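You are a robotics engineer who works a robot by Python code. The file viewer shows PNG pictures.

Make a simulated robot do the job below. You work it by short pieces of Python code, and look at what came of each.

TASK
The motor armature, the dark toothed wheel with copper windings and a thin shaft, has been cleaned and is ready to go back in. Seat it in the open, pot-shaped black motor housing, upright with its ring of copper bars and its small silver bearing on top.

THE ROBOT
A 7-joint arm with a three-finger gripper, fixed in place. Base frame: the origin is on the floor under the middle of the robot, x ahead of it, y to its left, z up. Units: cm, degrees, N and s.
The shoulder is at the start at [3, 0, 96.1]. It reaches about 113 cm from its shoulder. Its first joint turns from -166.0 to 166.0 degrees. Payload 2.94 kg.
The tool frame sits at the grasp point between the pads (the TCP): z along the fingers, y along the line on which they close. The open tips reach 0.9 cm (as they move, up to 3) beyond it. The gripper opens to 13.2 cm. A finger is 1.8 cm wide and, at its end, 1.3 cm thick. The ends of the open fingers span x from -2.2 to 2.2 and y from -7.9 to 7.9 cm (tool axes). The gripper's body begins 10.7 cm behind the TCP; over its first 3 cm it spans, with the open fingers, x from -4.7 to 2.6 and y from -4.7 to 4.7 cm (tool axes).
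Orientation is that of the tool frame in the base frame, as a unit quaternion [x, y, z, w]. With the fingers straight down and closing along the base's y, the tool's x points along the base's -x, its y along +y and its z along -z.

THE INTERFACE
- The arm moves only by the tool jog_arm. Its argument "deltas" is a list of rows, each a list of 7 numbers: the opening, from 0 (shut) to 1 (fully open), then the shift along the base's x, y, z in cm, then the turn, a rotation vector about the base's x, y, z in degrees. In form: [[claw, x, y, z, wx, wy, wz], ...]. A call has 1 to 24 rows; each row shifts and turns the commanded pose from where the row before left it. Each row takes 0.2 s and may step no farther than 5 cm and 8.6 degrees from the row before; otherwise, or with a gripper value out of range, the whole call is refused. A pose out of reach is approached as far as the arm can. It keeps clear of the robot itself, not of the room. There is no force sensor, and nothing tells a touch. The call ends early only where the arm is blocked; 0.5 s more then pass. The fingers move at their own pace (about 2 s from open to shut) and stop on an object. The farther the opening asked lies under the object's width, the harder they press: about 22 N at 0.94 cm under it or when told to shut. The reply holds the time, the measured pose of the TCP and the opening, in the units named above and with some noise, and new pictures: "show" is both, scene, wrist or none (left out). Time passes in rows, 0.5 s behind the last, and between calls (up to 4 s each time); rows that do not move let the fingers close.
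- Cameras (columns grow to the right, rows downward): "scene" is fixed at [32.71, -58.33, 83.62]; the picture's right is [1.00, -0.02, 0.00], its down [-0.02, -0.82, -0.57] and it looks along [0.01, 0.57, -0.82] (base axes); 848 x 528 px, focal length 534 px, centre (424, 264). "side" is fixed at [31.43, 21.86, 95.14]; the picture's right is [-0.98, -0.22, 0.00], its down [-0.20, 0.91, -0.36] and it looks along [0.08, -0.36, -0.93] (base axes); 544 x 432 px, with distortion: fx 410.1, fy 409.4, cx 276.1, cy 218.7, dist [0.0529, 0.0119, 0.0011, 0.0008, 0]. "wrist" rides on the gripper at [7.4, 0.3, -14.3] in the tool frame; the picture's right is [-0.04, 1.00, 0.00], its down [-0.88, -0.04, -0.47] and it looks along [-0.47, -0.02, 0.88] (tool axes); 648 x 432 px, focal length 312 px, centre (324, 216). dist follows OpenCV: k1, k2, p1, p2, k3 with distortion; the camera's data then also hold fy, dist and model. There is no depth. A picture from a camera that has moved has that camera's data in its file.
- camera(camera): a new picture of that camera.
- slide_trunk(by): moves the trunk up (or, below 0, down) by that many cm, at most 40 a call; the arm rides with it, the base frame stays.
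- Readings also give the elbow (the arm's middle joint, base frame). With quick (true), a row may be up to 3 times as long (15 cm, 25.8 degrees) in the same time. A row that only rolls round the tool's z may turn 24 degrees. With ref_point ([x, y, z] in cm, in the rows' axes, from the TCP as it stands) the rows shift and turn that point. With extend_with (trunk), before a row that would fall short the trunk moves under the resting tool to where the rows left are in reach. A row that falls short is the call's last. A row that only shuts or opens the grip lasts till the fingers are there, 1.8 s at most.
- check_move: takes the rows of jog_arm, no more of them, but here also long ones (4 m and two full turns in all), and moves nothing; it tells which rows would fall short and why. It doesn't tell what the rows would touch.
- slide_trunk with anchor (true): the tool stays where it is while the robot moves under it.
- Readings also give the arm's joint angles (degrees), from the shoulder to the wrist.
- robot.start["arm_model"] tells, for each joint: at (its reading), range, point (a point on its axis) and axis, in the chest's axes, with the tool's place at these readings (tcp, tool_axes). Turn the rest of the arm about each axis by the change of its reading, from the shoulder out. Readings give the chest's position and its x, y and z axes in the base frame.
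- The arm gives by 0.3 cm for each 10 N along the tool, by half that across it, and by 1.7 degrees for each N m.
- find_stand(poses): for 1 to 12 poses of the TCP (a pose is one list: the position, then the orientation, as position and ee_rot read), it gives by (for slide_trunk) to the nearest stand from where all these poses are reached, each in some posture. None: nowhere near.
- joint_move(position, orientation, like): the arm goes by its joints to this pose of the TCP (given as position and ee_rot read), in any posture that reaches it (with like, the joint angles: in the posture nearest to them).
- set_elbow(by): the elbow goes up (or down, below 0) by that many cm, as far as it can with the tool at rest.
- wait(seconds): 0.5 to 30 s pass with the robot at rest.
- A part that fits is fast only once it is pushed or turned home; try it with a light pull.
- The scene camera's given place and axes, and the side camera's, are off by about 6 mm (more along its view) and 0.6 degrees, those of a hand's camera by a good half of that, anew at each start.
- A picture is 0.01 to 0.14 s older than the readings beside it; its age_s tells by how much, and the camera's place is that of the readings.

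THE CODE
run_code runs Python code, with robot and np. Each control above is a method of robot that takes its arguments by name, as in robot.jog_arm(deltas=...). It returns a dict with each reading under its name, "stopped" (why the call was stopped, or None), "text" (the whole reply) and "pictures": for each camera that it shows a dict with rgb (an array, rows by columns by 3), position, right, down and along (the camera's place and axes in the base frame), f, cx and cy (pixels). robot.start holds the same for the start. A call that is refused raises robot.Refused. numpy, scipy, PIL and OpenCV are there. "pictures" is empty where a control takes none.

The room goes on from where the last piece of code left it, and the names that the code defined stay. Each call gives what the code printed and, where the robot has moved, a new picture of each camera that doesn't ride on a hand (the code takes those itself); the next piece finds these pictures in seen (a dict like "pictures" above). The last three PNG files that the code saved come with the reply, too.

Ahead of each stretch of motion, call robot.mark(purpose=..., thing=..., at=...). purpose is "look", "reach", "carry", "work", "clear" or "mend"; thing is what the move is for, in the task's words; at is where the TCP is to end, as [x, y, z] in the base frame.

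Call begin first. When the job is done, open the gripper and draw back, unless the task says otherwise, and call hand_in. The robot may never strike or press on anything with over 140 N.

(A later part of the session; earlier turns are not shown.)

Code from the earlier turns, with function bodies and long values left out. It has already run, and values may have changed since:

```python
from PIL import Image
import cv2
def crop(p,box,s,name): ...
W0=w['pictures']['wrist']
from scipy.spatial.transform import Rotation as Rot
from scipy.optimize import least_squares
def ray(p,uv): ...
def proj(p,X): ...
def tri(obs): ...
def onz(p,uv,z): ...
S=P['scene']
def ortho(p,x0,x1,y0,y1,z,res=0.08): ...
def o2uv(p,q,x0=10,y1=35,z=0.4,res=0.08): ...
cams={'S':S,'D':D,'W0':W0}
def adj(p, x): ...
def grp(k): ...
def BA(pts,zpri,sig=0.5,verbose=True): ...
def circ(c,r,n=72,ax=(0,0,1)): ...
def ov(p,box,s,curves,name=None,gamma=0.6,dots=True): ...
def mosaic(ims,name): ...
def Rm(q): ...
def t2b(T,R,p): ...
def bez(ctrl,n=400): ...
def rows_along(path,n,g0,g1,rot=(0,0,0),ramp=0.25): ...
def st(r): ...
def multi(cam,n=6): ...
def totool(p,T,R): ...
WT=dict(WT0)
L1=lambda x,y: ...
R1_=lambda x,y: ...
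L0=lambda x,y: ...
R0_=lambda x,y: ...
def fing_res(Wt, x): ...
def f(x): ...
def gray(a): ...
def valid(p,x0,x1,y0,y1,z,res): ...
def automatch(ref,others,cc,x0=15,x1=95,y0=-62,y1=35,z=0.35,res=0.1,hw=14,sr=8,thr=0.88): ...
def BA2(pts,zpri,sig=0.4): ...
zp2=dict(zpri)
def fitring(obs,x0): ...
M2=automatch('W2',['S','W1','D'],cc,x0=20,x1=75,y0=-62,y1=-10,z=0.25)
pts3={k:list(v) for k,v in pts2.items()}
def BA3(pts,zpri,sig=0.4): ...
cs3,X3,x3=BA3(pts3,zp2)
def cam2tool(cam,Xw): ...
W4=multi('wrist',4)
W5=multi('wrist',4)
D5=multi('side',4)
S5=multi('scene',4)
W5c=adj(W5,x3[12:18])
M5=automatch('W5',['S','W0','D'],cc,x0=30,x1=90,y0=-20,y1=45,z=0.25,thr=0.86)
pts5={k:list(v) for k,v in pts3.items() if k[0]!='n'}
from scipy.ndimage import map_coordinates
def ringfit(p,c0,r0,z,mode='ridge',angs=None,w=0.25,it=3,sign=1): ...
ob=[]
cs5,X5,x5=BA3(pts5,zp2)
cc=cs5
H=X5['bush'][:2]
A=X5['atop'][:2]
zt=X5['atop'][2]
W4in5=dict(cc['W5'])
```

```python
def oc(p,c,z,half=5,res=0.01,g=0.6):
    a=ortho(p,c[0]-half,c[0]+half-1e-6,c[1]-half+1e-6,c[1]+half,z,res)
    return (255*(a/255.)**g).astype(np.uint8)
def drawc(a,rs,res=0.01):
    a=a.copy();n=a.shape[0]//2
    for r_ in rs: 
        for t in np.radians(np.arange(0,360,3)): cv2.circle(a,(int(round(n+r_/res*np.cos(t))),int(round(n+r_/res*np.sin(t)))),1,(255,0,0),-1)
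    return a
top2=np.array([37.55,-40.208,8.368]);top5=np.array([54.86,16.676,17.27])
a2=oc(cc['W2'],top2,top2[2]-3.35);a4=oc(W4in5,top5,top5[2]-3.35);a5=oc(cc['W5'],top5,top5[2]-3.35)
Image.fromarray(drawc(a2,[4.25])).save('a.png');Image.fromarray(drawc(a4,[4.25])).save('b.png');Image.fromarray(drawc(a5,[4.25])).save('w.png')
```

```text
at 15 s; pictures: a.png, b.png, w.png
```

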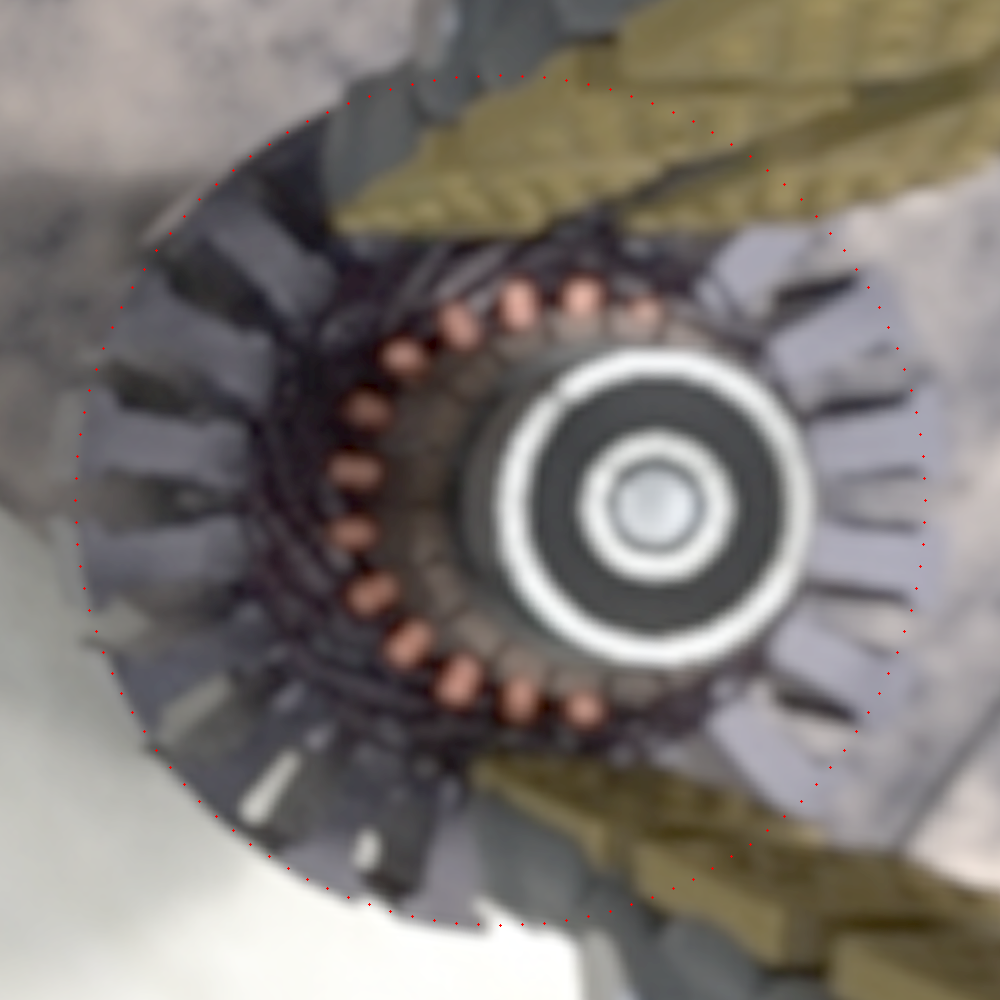

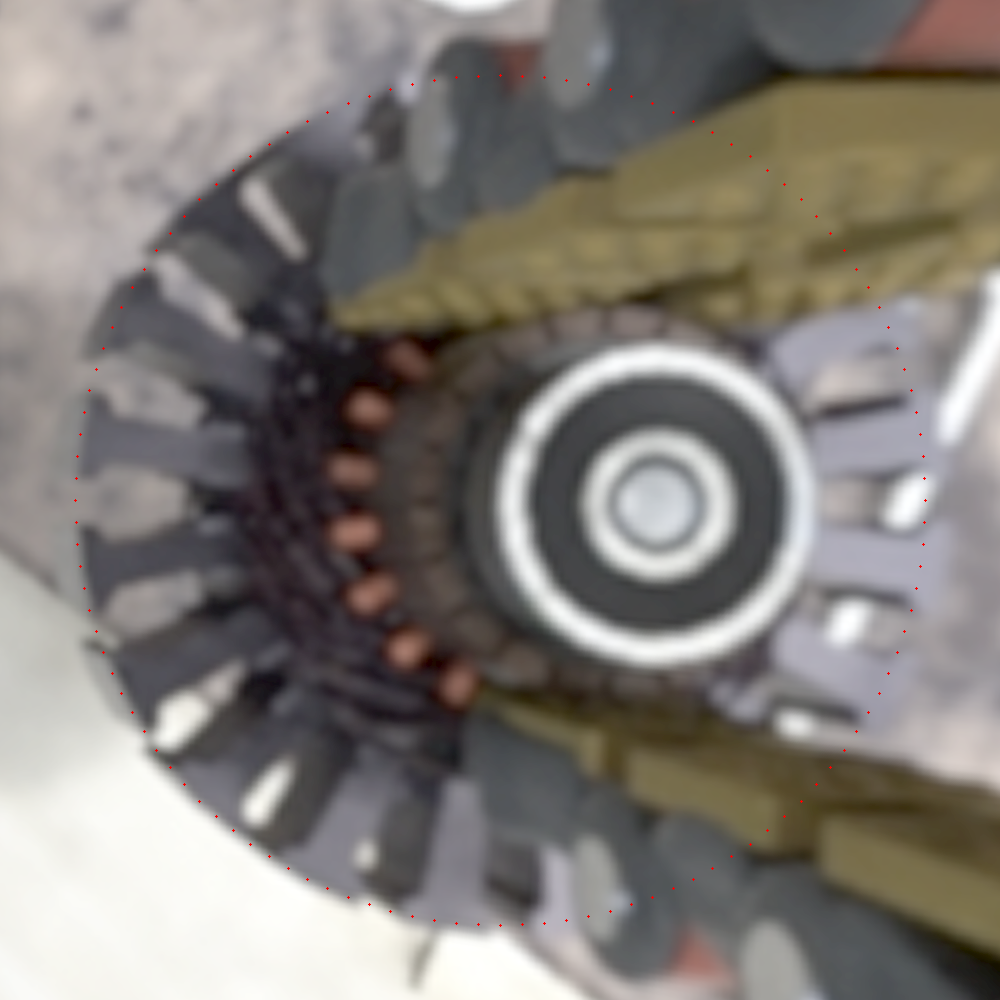

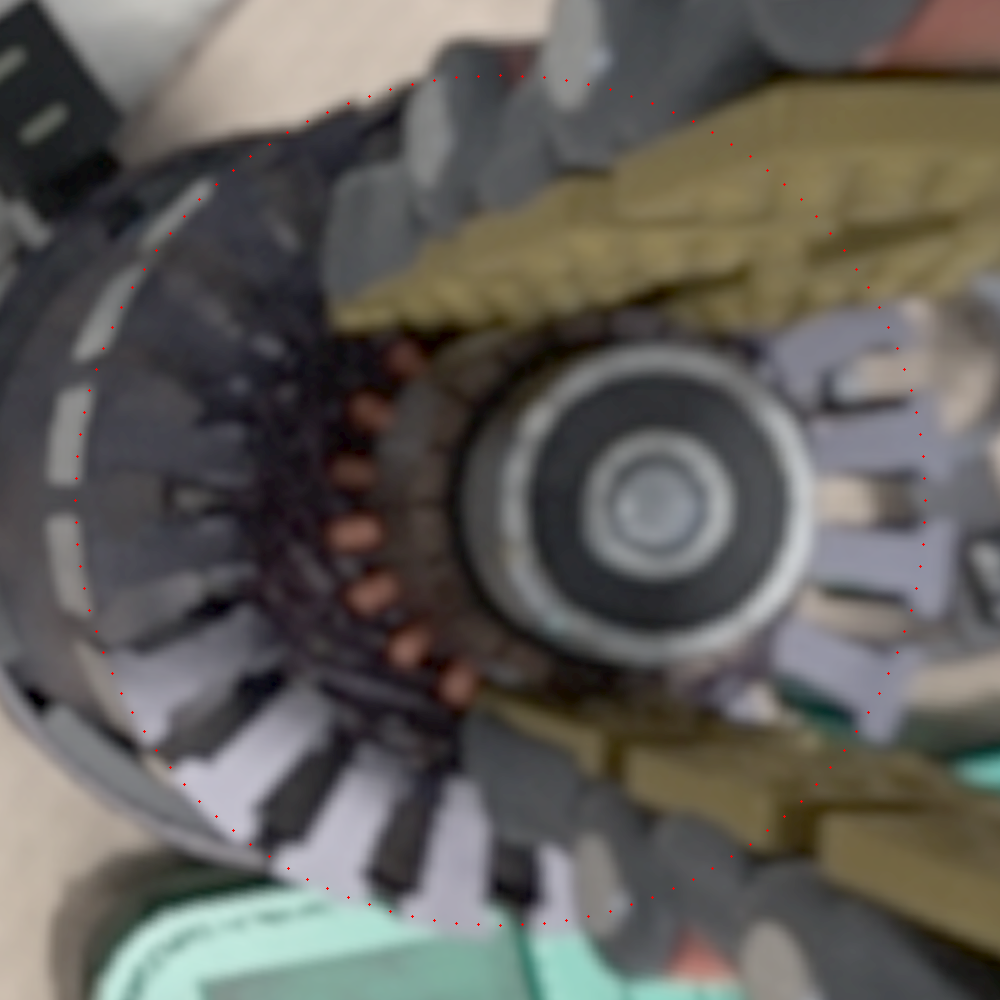

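```python
S5c=adj(S5,x5[:6]);D5c=adj(D5,x5[6:12])
def armcv(top): return [circ(top-[0,0,3.05],4.27),circ(top-[0,0,5.05],4.27),circ(top,1.3)]
i1=ov(S5c,(505,112,570,172),9,armcv(top5),gamma=0.6);i2=ov(D5c,(140,295,210,360),9,armcv(top5),gamma=0.55)
mosaic([i1,i2],'b.png')
rows=rows_along(bez([[0,0,0],[0.17,0.02,-1.5],[0.17,0.02,-5.2]]),7,0,0,ramp=0.45)
r=robot.jog_arm(deltas=rows); st(r)
T6=np.array(r['position']);R6=Rm(r['ee_rot'])
W6=multi('wrist',4);D6=multi('side',4);S6=multi('scene',4)
print(W6['position'])
W6c=adj(W6,x5[12:18]);S6c=adj(S6,x5[:6])
hcv=[circ([*H,6.8],5.05),circ([*H,2.1],5.05),circ([*H,6.2],4.42)]
ov(W6c,(220,50,440,250),5,hcv,'w.png',gamma=0.6)
ov(S6c,(495,120,575,210),11,armcv(top5+[0.17,0.02,-5.2]),'a.png',gamma=0.55)
```

```text
{'stopped': None, 'clock': 16.4, 'position': [55.22, 16.57, 13.14], 'ee_rot': [0.001, 1.0, -0.001, -0.001], 'grip_width': 3.33, 'joint angles': [-17.7, 102.0, 8.2, 57.3, 0.3, 12.2, 17.5], 'chest position': [0.59, 0.24, 95.88]}
wrist pos sd [0. 0. 0.] [0. 0. 0.]
side pos sd [0. 0. 0.] [0. 0. 0.]
scene pos sd [0. 0. 0.] [0. 0. 0.]
[47.77 17.15 27.33]
at 16 s; pictures: scene, side, b.png, w.png, a.png
```

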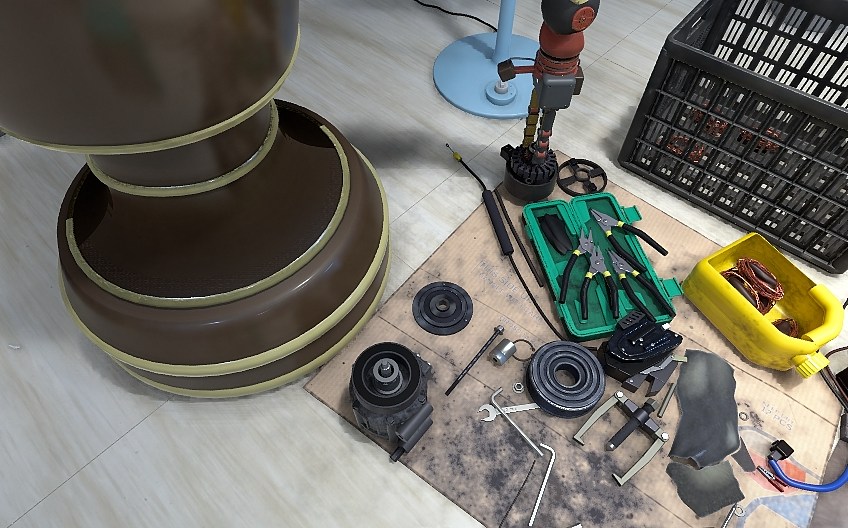

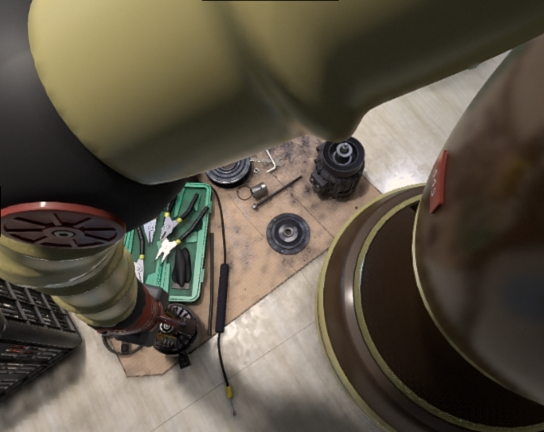

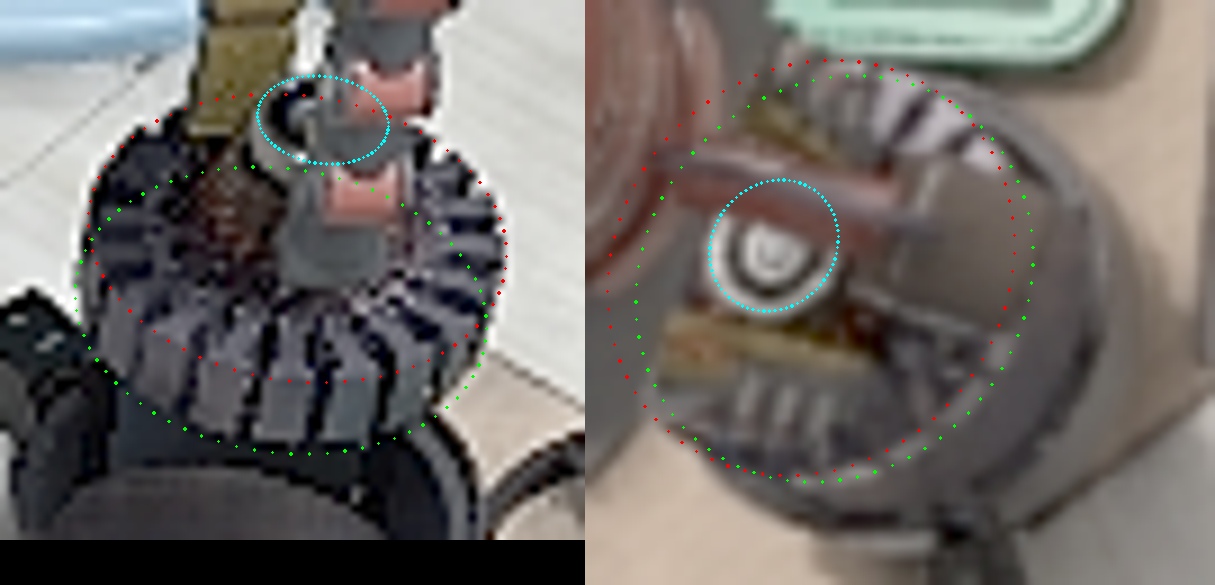

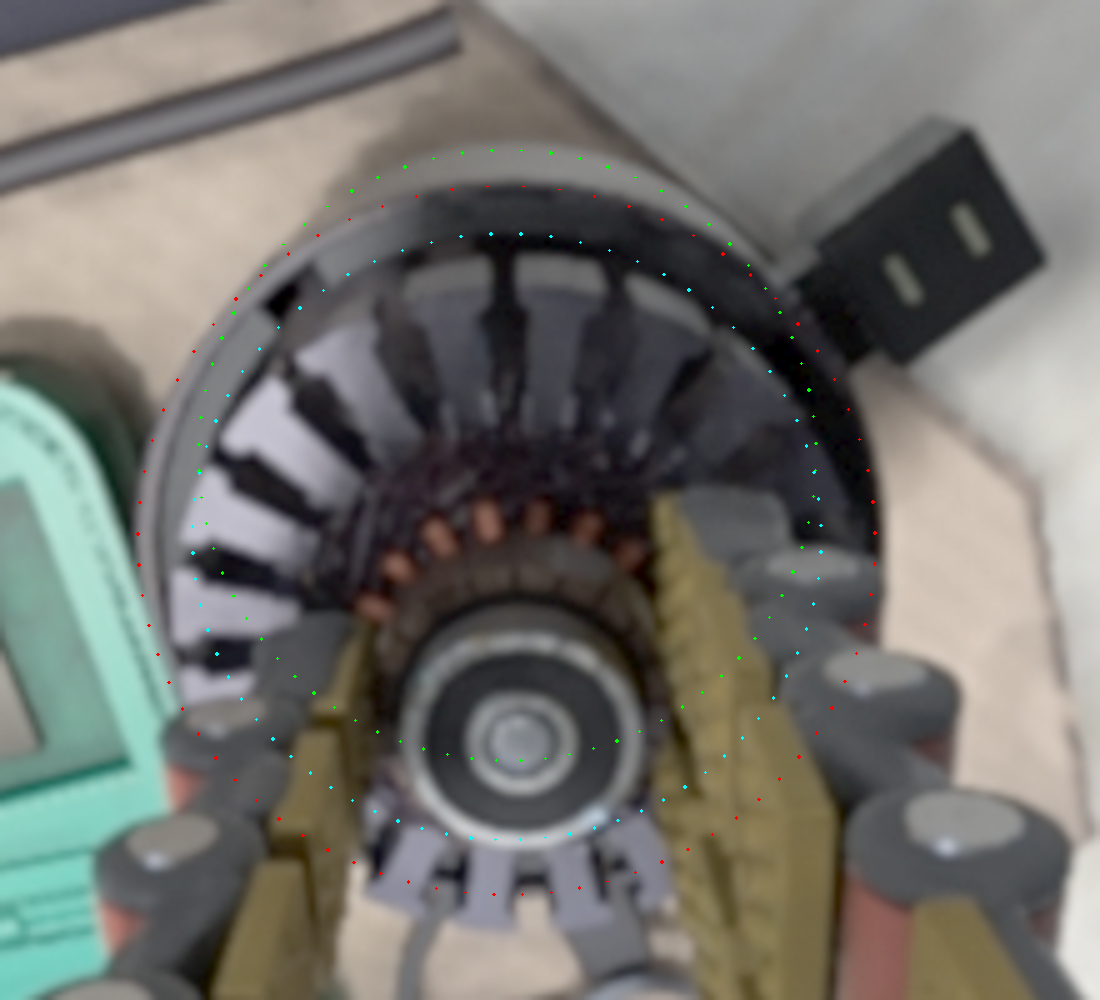

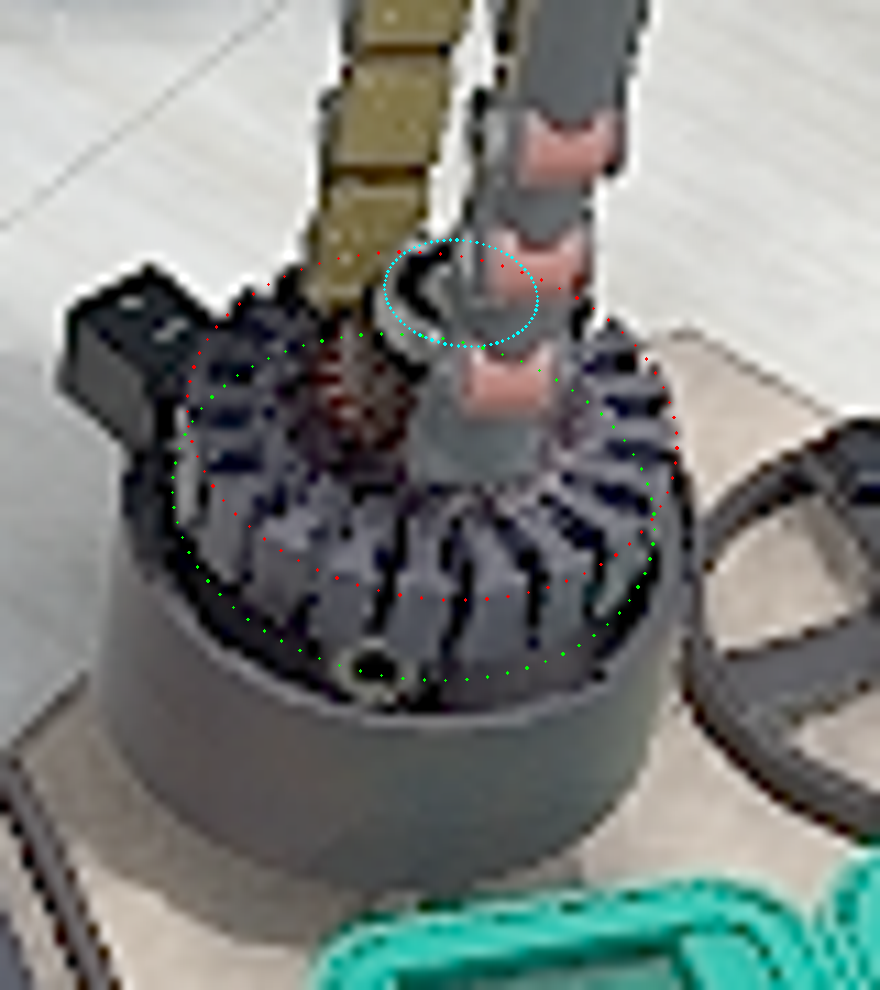

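```python
def blob(p,Xw,rad=7):
    g=gray(p['rgb']);uv=proj(p,Xw)[0]
    for _ in range(4):
        yy,xx_=np.mgrid[:g.shape[0],:g.shape[1]]
        m=(xx_+.5-uv[0])**2+(yy+.5-uv[1])**2<rad**2
        v=g[m];w_=np.clip(v-(v.min()*0.6+v.max()*0.4),0,None)
        uv=np.array([(w_*(xx_[m]+.5)).sum(),(w_*(yy[m]+.5)).sum()])/w_.sum()
    return uv
def locate(Wraw,name):
    Wc_=adj(Wraw,x5[12:18]); c2=dict(cc); c2[name]=Wc_
    Mm=automatch(name,['W5','W0'],c2,x0=35,x1=85,y0=-15,y1=45,z=0.22,thr=0.9)
    Xs=[];Us=[]
    for m in Mm:
        if m[1][0]=='W5' or True:
            Xs.append(onz(cc[m[1][0]],m[1][1],0.2));Us.append(m[0][1])
    Xs=np.array(Xs);Us=np.array(Us)
    pu=[blob(Wc_,X5[n],6) for n in ('pin1','pin2')]
    def f(x):
        c=adj(Wc_,x)
        return np.r_[((proj(c,Xs)-Us)/0.7).ravel(),((proj(c,[X5['pin1'],X5['pin2']])-pu)/0.15).ravel(),x/[.09,.09,.09,.1,.1,.1]]
    s=least_squares(f,np.zeros(6),loss='cauchy')
    print(len(Xs),s.x,'pins',s.fun[-10:-6]*0.15,'med',np.median(np.abs(s.fun[:-10]))*0.7)
    return adj(Wc_,s.x)
def findtop(Wc_,guess):
    c=np.array(guess[:2]);z=guess[2]
    for _ in range(4):
        c,r_,sd,_u=ringfit(Wc_,c,1.2,z,w=0.15)
        o=Wc_['position'];k=1.1977/r_
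        Pn=o+(np.r_[c,z]-o)*k;c=Pn[:2];z=Pn[2]
    return np.r_[c,z],sd
W6f=locate(W6,'W6')
def same(camA,XA,camB):
    Ra=np.c_[camA['right'],camA['down'],camA['along']];Rb=np.c_[camB['right'],camB['down'],camB['along']]
    return camB['position']+(np.atleast_2d(XA)-camA['position'])@Ra@Rb.T
ax6=same(cc['W5'],[top5,top5-[0,0,8.13]],W6f);print('axis',ax6,'bush',X5['bush'])
print(findtop(W6f,ax6[0]))
for z in (6.6,6.8,7.0):
    print(z,'rim W6',ringfit(W6f,H,5.05,z,'edge',np.r_[np.arange(75,112,1.5),np.arange(160,188,1.5),np.arange(245,285,1.5)],w=0.2,sign=1)[:3])
    print(z,'rim W0',ringfit(cc['W0'],H,5.05,z,'edge',np.r_[np.arange(20,105,1.5),np.arange(140,180,1.5)],w=0.25,sign=1)[:3])
Image.fromarray(drawc(oc(W6f,H,6.8,half=6,res=0.012),[5.05,4.85],0.012)).save('w.png')
Image.fromarray(drawc(oc(cc['W0'],H,6.8,half=6,res=0.012),[5.05,4.85],0.012)).save('a.png')
```

```text
69 [-0.447 -0.093  0.105  0.002  0.691  0.395] pins [ 0.868  0.012  0.919 -0.039] med 0.513514937124171
axis [[55.023 16.637 11.92 ]
 [55.031 16.735  3.79 ]] bush [55.038 16.699  2.756]
(array([55.001, 16.638, 11.966]), np.float64(0.01697021648318609))
6.6 rim W6 (array([54.981, 16.731]), np.float64(5.056072000415081), np.float64(0.05118378140571316))
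6.6 rim W0 (array([55.018, 16.73 ]), np.float64(5.142413451979659), np.float64(0.03756606380479411))
6.8 rim W6 (array([54.932, 16.71 ]), np.float64(5.03103039338341), np.float64(0.05630065635621223))
6.8 rim W0 (array([55.   , 16.652]), np.float64(5.116277602406506), np.float64(0.03818886032083775))
7.0 rim W6 (array([54.89 , 16.664]), np.float64(5.019743825319416), np.float64(0.07056583784624043))
7.0 rim W0 (array([54.981, 16.575]), np.float64(5.089058803319236), np.float64(0.03749644743467524))
at 16 s; pictures: w.png, a.png
```

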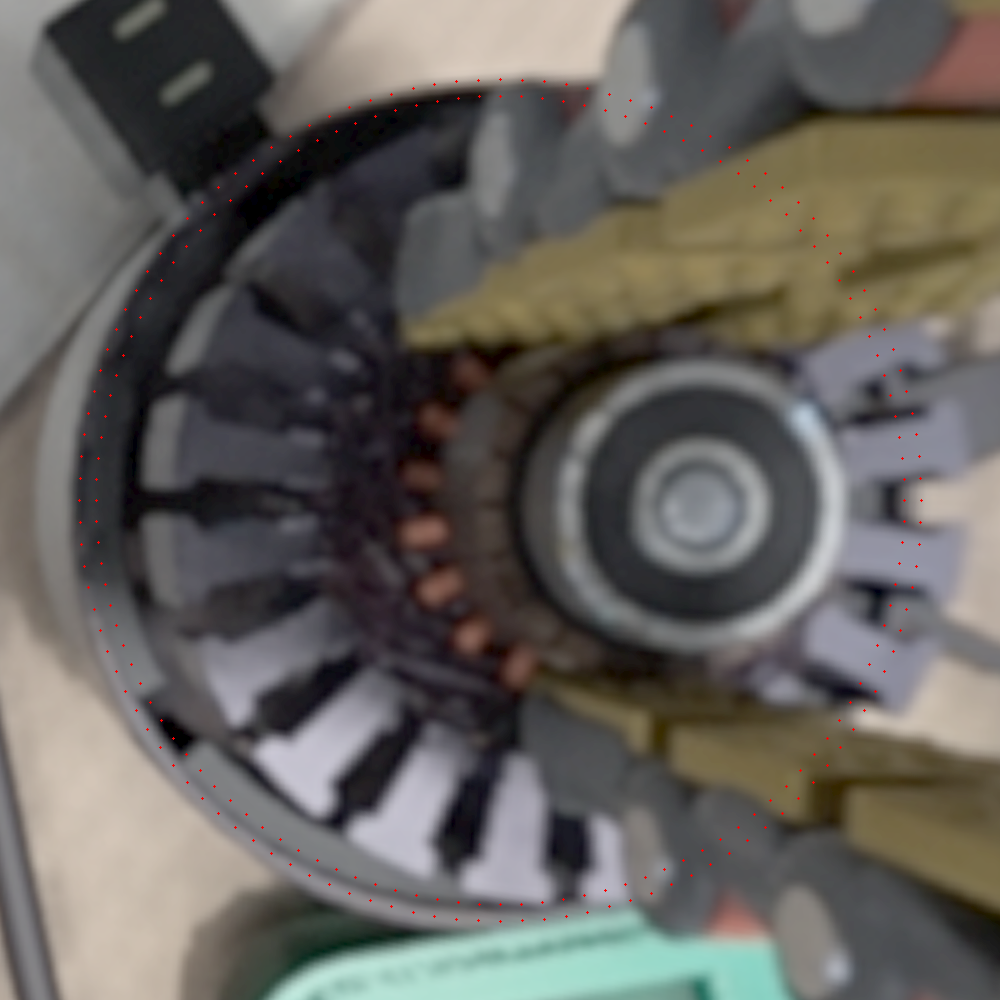

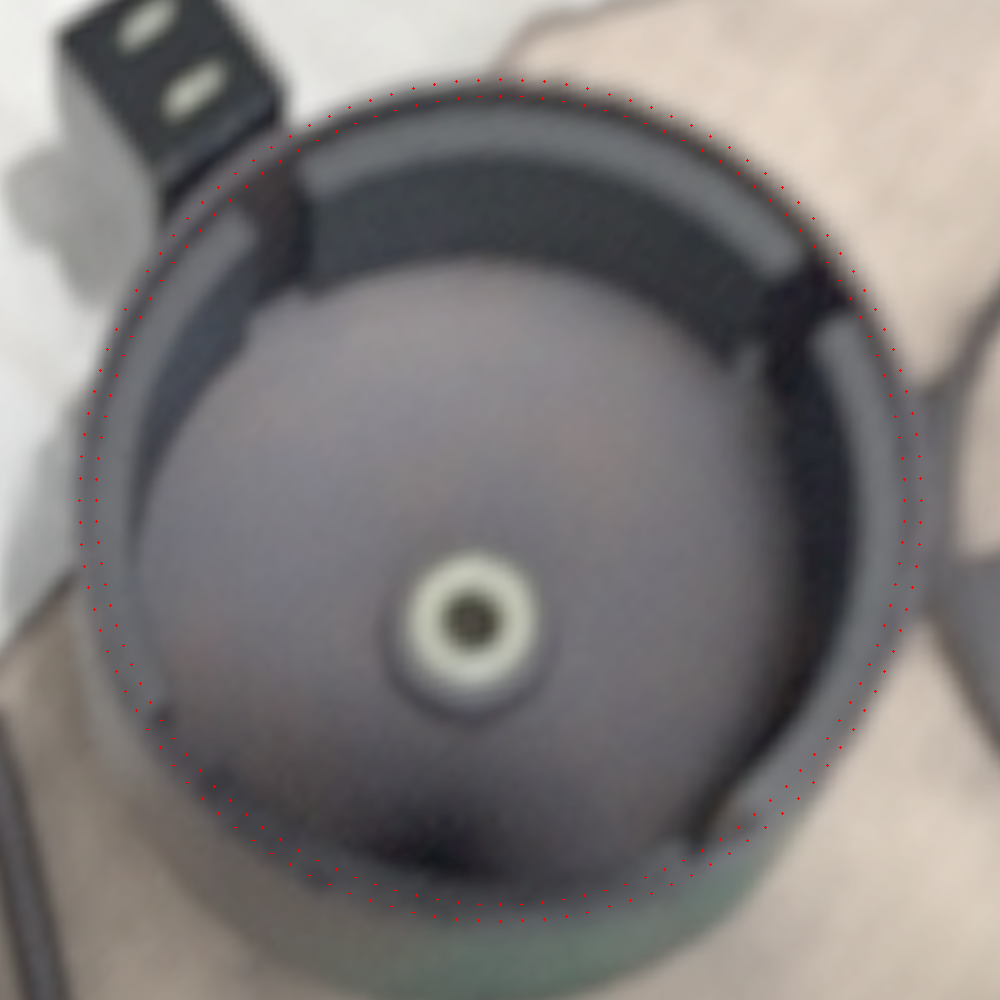

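```python
cams['W6']=W6; cc['W6']=W6c
M6=automatch('W6',['W5','W0','S','D'],cc,x0=35,x1=85,y0=-15,y1=45,z=0.22,thr=0.9)
M6=[m for m in M6 if len(m)>=3]
print(len(M6))
pts6={k:list(v) for k,v in pts5.items() if k[0]!='n' and not (k[0]=='m' and int(k[1:])%2)}
for i,m in enumerate(M6): pts6['r%d'%i]=m
for n in ('pin1','pin2'):
    pts6[n]=[('W5',blob(cc['W5'],X5[n],5)),('W6',blob(W6c,X5[n],6)),('W0',blob(cc['W0'],X5[n],4)),pts5[n][2]]
    pts6[n]=pts6[n][:3]*3+[pts6[n][3]]
cs6,X6,x6=BA3(pts6,zp2)
for n in ('bush','atop','pin1','pin2'): print(n,X6[n],[np.round(proj(cs6[k],X6[n])[0]-uv,2) for k,uv in pts6[n][:3]])
ax6=same(cc['W5'],[top5,top5-[0,0,8.13]],cs6['W6']);print('axis',ax6,'bush',X6['bush'])
print('axis at W5',same(cc['W5'],[top5,top5-[0,0,8.13]],cs6['W5']))
H6=X6['bush'][:2]
for z in (6.6,6.8,7.0):
    print(z,'rim W6',ringfit(cs6['W6'],H6,5.08,z,'edge',np.r_[np.arange(92,115,1.5),np.arange(160,188,1.5),np.arange(258,285,1.5)],w=0.15,sign=1)[:3])
Image.fromarray(drawc(oc(cs6['W6'],H6,6.7,half=6,res=0.012),[5.08],0.012)).save('w.png')
```

```text
25
[[-0.23  -0.16   0.702 -0.713 -0.28   0.021]
 [-0.184 -0.468  0.076 -0.209 -0.213  0.027]
 [-0.049  0.071 -0.021 -0.027  0.268  0.079]] -0.2677375968046221 [[ 0.134  0.042  0.037  0.011 -0.039  0.02 ]
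 [ 0.027 -0.024 -0.006 -0.041  0.041  0.001]
 [-0.05   0.022  0.001 -0.012 -0.025 -0.002]
 [ 0.003  0.005 -0.    -0.01   0.003  0.019]
 [-0.089 -0.027 -0.073 -0.078  0.047  0.012]] [ 2.117  0.947  1.344 -1.749 -4.415 -7.075  0.855  0.831] rms 0.8164107857111716
bush [55.064 16.737  2.683] [array([0.  , 0.06]), array([ 0.03, -0.06]), array([0.07, 0.02])]
atop [ 37.527 -40.215   8.343] [array([ 0.13, -0.12]), array([-0.11, -0.05]), array([ 0.01, -0.14])]
pin1 [51.403 21.958  6.222] [array([ 0.02, -0.13]), array([-0.12, -0.07]), array([0.18, 0.3 ])]
pin2 [50.824 22.778  6.189] [array([ 0.09, -0.03]), array([-0.09, -0.05]), array([0.04, 0.06])]
axis [[55.024 16.798 12.116]
 [55.037 16.785  3.986]] bush [55.064 16.737  2.683]
axis at W5 [[54.878 16.727 17.251]
 [54.873 16.721  9.121]]
6.6 rim W6 (array([55.018, 16.784]), np.float64(5.084975407258595), np.float64(0.027820569182864692))
6.8 rim W6 (array([55.005, 16.733]), np.float64(5.099781313333041), np.float64(0.04639124120622636))
7.0 rim W6 (array([54.957, 16.709]), np.float64(5.079737673886327), np.float64(0.04434834858034185))
at 16 s; pictures: w.png
```

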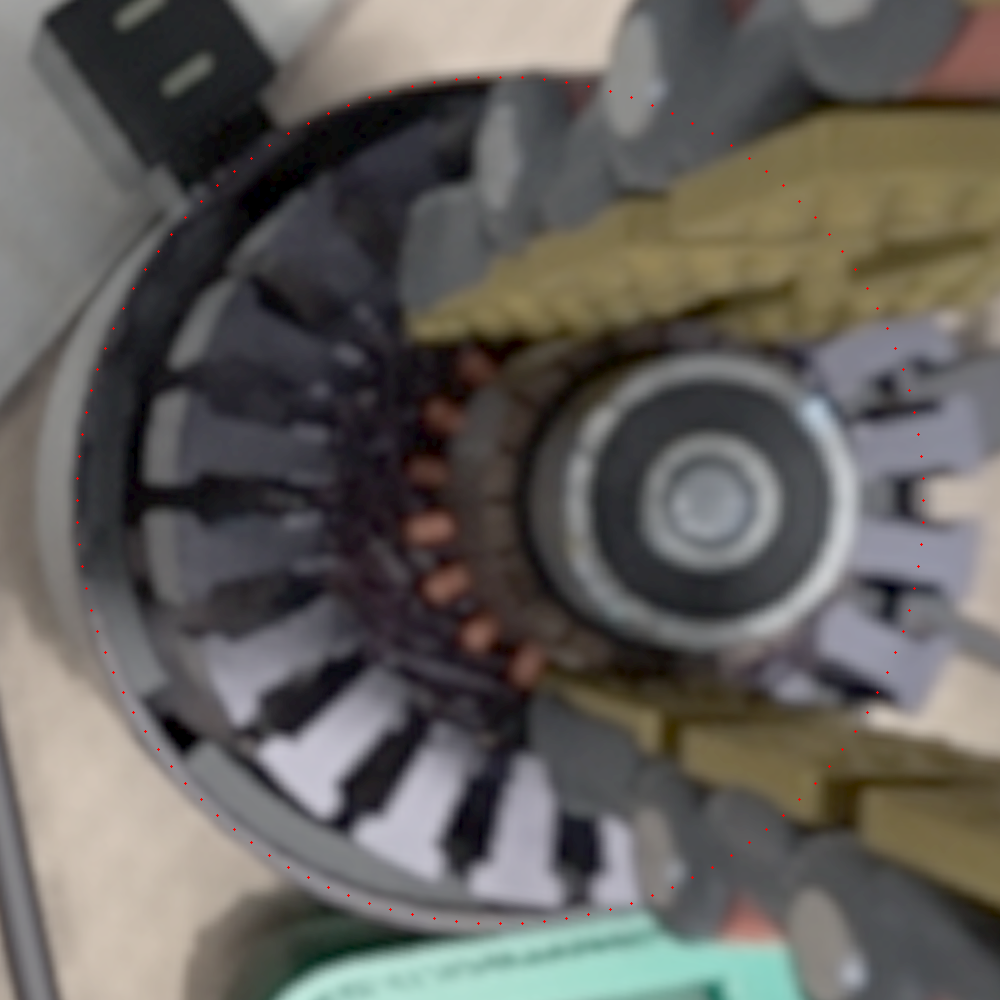

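```python
rows=[[0,0.01,-0.03,-0.3,0,0,0]]+[[0,0,0,-d,0,0,0] for d in (0.45,0.4,0.35,0.3,0.2)]
r=robot.jog_arm(deltas=rows); st(r)
W7=multi('wrist',4);S7=multi('scene',4)
x5=x6; cc=cs6; X5=X6; H=H6
def check(Wn,prev,dz):
    # pose from the commanded step, refined in translation by the pins
    c=dict(prev);c['rgb']=Wn['rgb'];c['position']=prev['position']+[0,0,dz]
    pu=[blob(c,X6[n],6.5) for n in ('pin1','pin2')]
    print('pins off',proj(c,[X6['pin1'],X6['pin2']])-pu)
    top=same(cs6['W6'],ax6[0],c)[0]
    print('expected top',top,'found',findtop(c,top))
    return c
print('W6 top',findtop(cs6['W6'],ax6[0]))
W7c=check(W7,cs6['W6'],-2.0);print(W7['position'])
hcv=[circ([*H,6.7],5.08),circ([*H,2.1],5.08)]
ov(W7c,(210,50,460,260),4,hcv,'w.png',gamma=0.6)
ov(adj(S7,x6[:6]),(495,120,575,210),11,hcv,'a.png',gamma=0.55)
```

```text
{'stopped': None, 'clock': 17.8, 'position': [55.49, 16.61, 11.94], 'ee_rot': [0.0, 1.0, 0.0, 0.001], 'grip_width': 3.33, 'joint angles': [-17.6, 104.9, 7.2, 53.8, 0.2, 13.7, 17.4], 'chest position': [0.4, 0.26, 96.07]}
wrist pos sd [0. 0. 0.] [0. 0. 0.]
scene pos sd [0. 0. 0.] [0. 0. 0.]
W6 top (array([54.996, 16.798, 12.173]), np.float64(0.015661312973008577))
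pins off [[2.417 8.428]
 [2.525 7.726]]
expected top [55.024 16.798 10.116] found (array([55.253, 16.799,  9.901]), np.float64(0.014388726411356485))
[48.08 17.01 25.97]
at 18 s; pictures: scene, side, w.png, a.png
```

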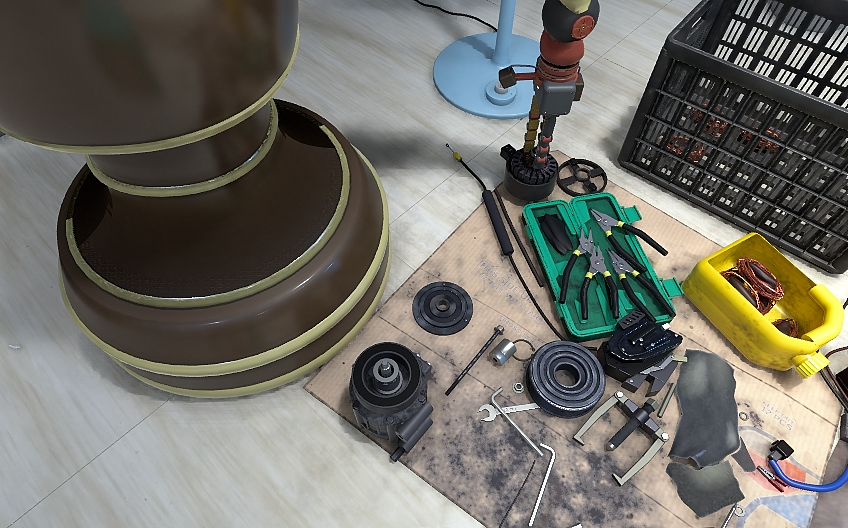

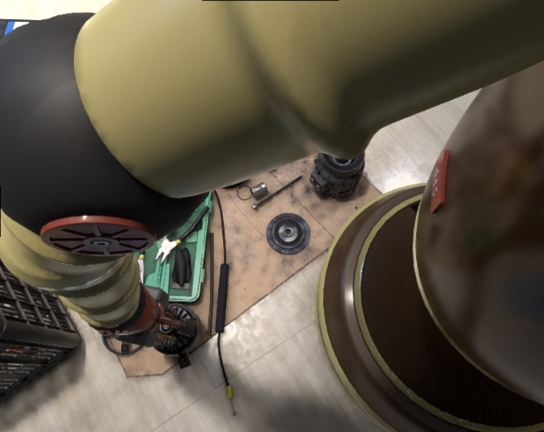

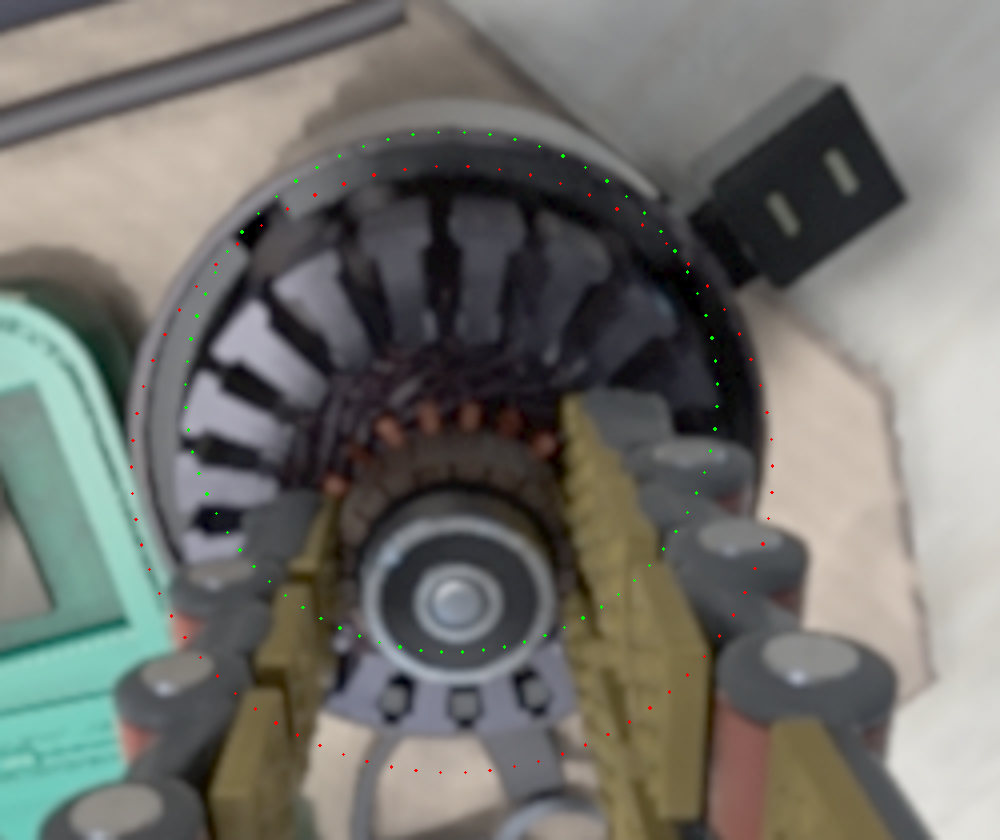

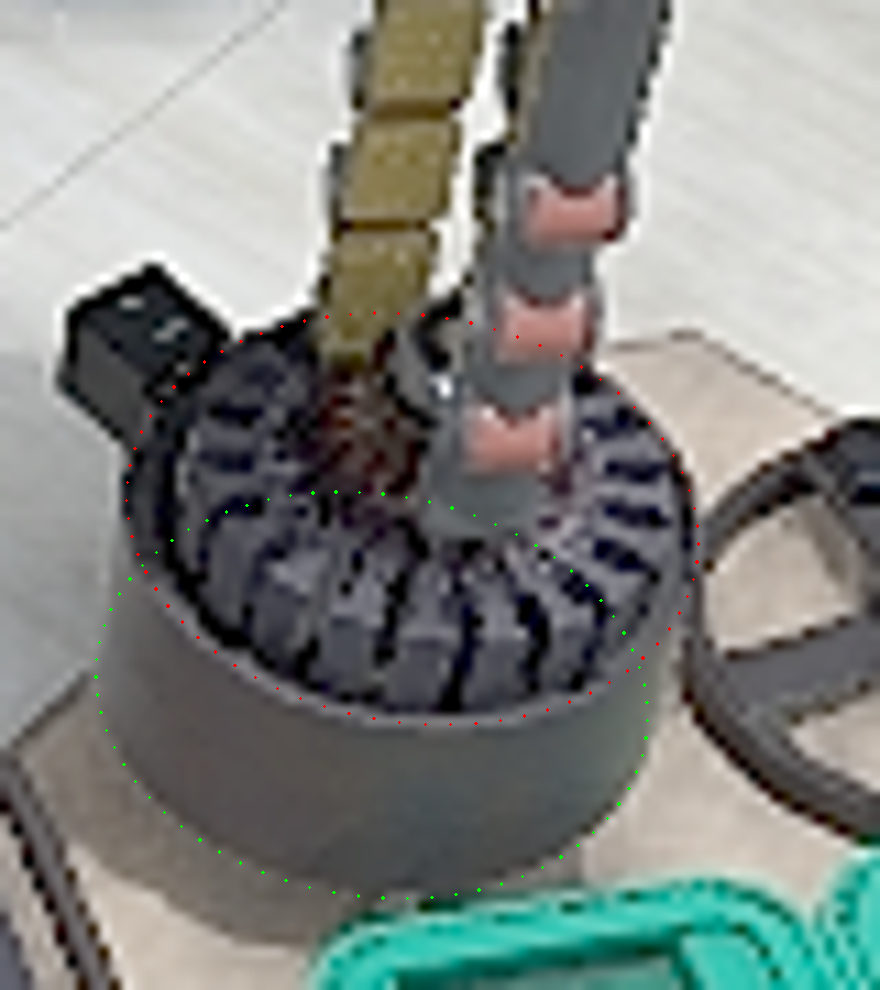

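```python
def locate2(Wraw,name,ref='W6'):
    # pose by matches to known 3D points of the last full fit
    Wc_=adj(Wraw,x6[12:18]); 
    g0=cv2.GaussianBlur(gray(cc[ref]['rgb']),(0,0),0.7);g1=cv2.GaussianBlur(gray(Wraw['rgb']),(0,0),0.7)
    ns=[n for n in pts6 if any(k==ref for k,_ in pts6[n]) and n[0]=='r']
    Xs=np.array([X6[n] for n in ns]);U0=np.array([dict(pts6[n])[ref] for n in ns])
    ok=(np.abs(U0[:,0]-324)>75)|(U0[:,1]<70)
    U1=[];keep=[]
    for i,(Xw,u0) in enumerate(zip(Xs,U0)):
        # warp patches on the plane of the point
        if not ok[i]: continue
        def pat(c,half): return gray(ortho(c,Xw[0]-half,Xw[0]+half+0.01,Xw[1]-half-0.01,Xw[1]+half,Xw[2],0.05))
        t=pat(cc[ref],1.0);im=pat(Wc_,1.5)
        m=cv2.matchTemplate(im,t,cv2.TM_CCOEFF_NORMED);j,k=np.unravel_index(m.argmax(),m.shape)
        if m.max()<0.9 or min(j,k)<1 or j>=m.shape[0]-1 or k>=m.shape[1]-1: continue
        dx=(m[j,k-1]-m[j,k+1])/2/(m[j,k-1]+m[j,k+1]-2*m[j,k]);dy=(m[j-1,k]-m[j+1,k])/2/(m[j-1,k]+m[j+1,k]-2*m[j,k])
        U1.append(proj(Wc_,Xw+[(k+dx-10)*.05,-(j+dy-10)*.05,0])[0]);keep.append(i)
    Xs=Xs[keep];U1=np.array(U1)
    def f(x): return np.r_[((proj(adj(Wc_,x),Xs)-U1)/0.3).ravel(),x/[.1,.1,.1,.15,.15,.15]]
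    s=least_squares(f,np.zeros(6),loss='soft_l1')
    c=adj(Wc_,s.x)
    pu=[blob(c,X6[n],6.5) for n in ('pin1','pin2')]
    print(len(keep),s.x,'med',np.median(np.abs(s.fun[:-6]))*.3,'pins moved',np.array([onz(c,u,X6[n][2])-X6[n] for u,n in zip(pu,('pin1','pin2'))]))
    return c
W7c=locate2(W7,'W7')
print(W7c['position']-cs6['W6']['position'],W7c['along'],cs6['W6']['along'])
t7,_=findtop(W7c,[55.5,16.8,10.7]);print(t7)
Image.fromarray(drawc(oc(W7c,H,7.7,half=6,res=0.012,g=0.5),[4.27],0.012)).save('w.png')
Image.fromarray(drawc(oc(cs6['W6'],ax6[0],ax6[0][2]-3.05,half=6,res=0.012,g=0.5),[4.27],0.012)).save('a.png')
```

```text
22 [ 0.053  0.021 -0.109 -0.09  -0.034 -0.005] med 0.08681287676151328 pins moved [[-0.02  -0.006 -0.   ]
 [ 0.012  0.013 -0.   ]]
[ 0.341  0.    -1.306] [ 0.478 -0.016 -0.878] [ 0.477 -0.016 -0.879]
[55.602 16.805 10.602]
at 18 s; pictures: w.png, a.png
```

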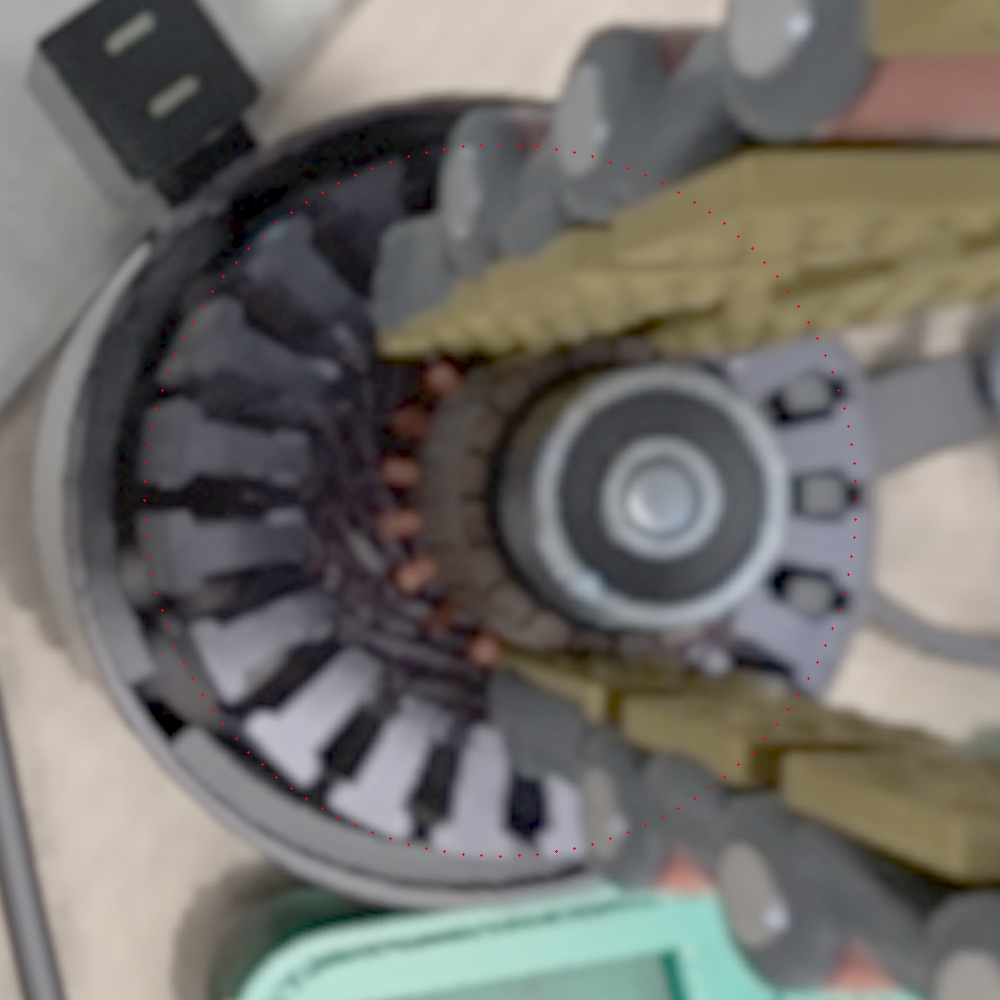

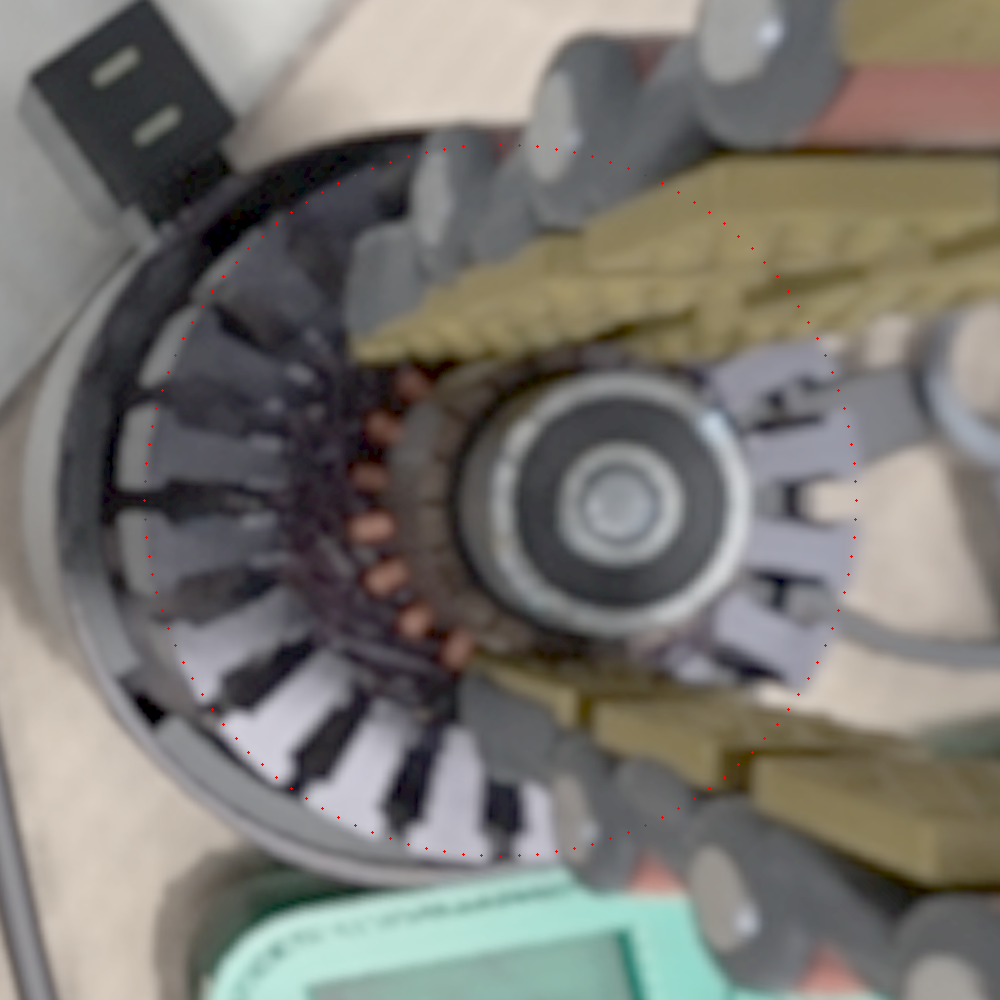

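```python
W6f=cs6['W6']; top6=ax6[0]
def o2p(c,cen,z,q,half=6,res=0.012): return proj(c,[cen[0]-half+q[0]*res,cen[1]+half-q[1]*res,z])[0]
def copper(p,uv,rad=4.0):
    a=p['rgb'].astype(float);g=a[...,0]-a[...,2]
    yy,xx_=np.mgrid[:g.shape[0],:g.shape[1]]
    for _ in range(5):
        m=(xx_+.5-uv[0])**2+(yy+.5-uv[1])**2<rad**2
        v=g[m];w_=np.clip(v-v.max()*0.45,0,None)
        uv=np.array([(w_*(xx_[m]+.5)).sum(),(w_*(yy[m]+.5)).sum()])/w_.sum()
    return uv
r6=[copper(W6,o2p(W6f,top6,top6[2]-3.05,q)) for q in [(412,383),(384,428),(369,478),(371,527),(386,578),(416,620),(455,650)]]
r7=[copper(W7,o2p(W7c,H,7.7,q)) for q in [(442,378),(411,421),(398,472),(399,523),(414,575),(447,618),(485,650)]]
Lr=np.array([onz(W6f,u,top6[2]-1.95)-top6 for u in r6]);print(Lr,np.linalg.norm(Lr[:,:2],axis=1))
mosaic([ov(W6,(245,140,305,195),11,[],gamma=0.6),ov(W7,(245,140,305,195),11,[],gamma=0.6)],'a.png')
def ringpts(c,top):
    a=ringfit(c,top[:2],1.2,top[2],w=0.15)[3];b=ringfit(c,top[:2],0.495,top[2],w=0.12)[3];return a,b
def armfit(c,ringuv,Ls,Us,x0):
    def f(x):
        R=Rot.from_rotvec(np.radians(x[3:])).as_matrix();n=R[:,2];res=[]
        for U,rad in zip(ringuv,(1.1977,0.496)):
            for u in U:
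                o,d=ray(c,u);Pp=o+d*((x[:3]-o)@n)/(d@n);res.append((np.linalg.norm(Pp-x[:3])-rad)/0.03)
        return np.r_[res,((proj(c,x[:3]+Ls@R.T)-Us)/0.25).ravel()]
    s=least_squares(f,x0,loss='soft_l1');R=Rot.from_rotvec(np.radians(s.x[3:])).as_matrix()
    print('pose',s.x,'tip',s.x[:3]-8.13*R[:,2],'core bottom centre',s.x[:3]-4.7*R[:,2],'res',np.round(s.fun[-2*len(Ls):]*.25,2))
    return s.x,R
armfit(W6f,ringpts(W6f,top6),Lr,np.array(r6),[*top6,0,0,0])
p7,Ra7=armfit(W7c,ringpts(W7c,t7),Lr,np.array(r7),[*t7,0,3,0])
def armcv2(t,R): n=R[:,2];return [circ(t-3.05*n,4.27,ax=n),circ(t-4.7*n,4.27,ax=n),circ(t,1.3,ax=n)]
ov(W7c,(230,70,420,250),6,armcv2(p7[:3],Ra7),'w.png',gamma=0.5)
ov(adj(S7,x6[:6]),(500,135,565,195),15,armcv2(p7[:3],Ra7),'b.png',gamma=0.5)
```

```text
[[-1.398  1.298 -1.95 ]
 [-1.737  0.824 -1.95 ]
 [-1.886  0.27  -1.95 ]
 [-1.872 -0.298 -1.95 ]
 [-1.722 -0.853 -1.95 ]
 [-1.392 -1.349 -1.95 ]
 [-0.891 -1.669 -1.95 ]] [1.907 1.923 1.905 1.895 1.922 1.939 1.892]
pose [55.006 16.798 12.15   0.067 -0.311  0.047] tip [55.05  16.807  4.02 ] core bottom centre [55.031 16.803  7.45 ] res [ 0.05  0.01  0.03 -0.01  0.02 -0.01  0.   -0.   -0.01  0.01 -0.01  0.03
 -0.02  0.06]
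pose [55.462 16.813 10.91  -0.549  4.56  -0.085] tip [54.815 16.735  2.806] core bottom centre [55.088 16.768  6.225] res [-0.12  0.13  0.08  0.21 -0.09 -0.17 -0.07  0.04  0.15  0.08 -0.72 -0.29
  0.81  0.12]
at 18 s; pictures: a.png, w.png, b.png
```

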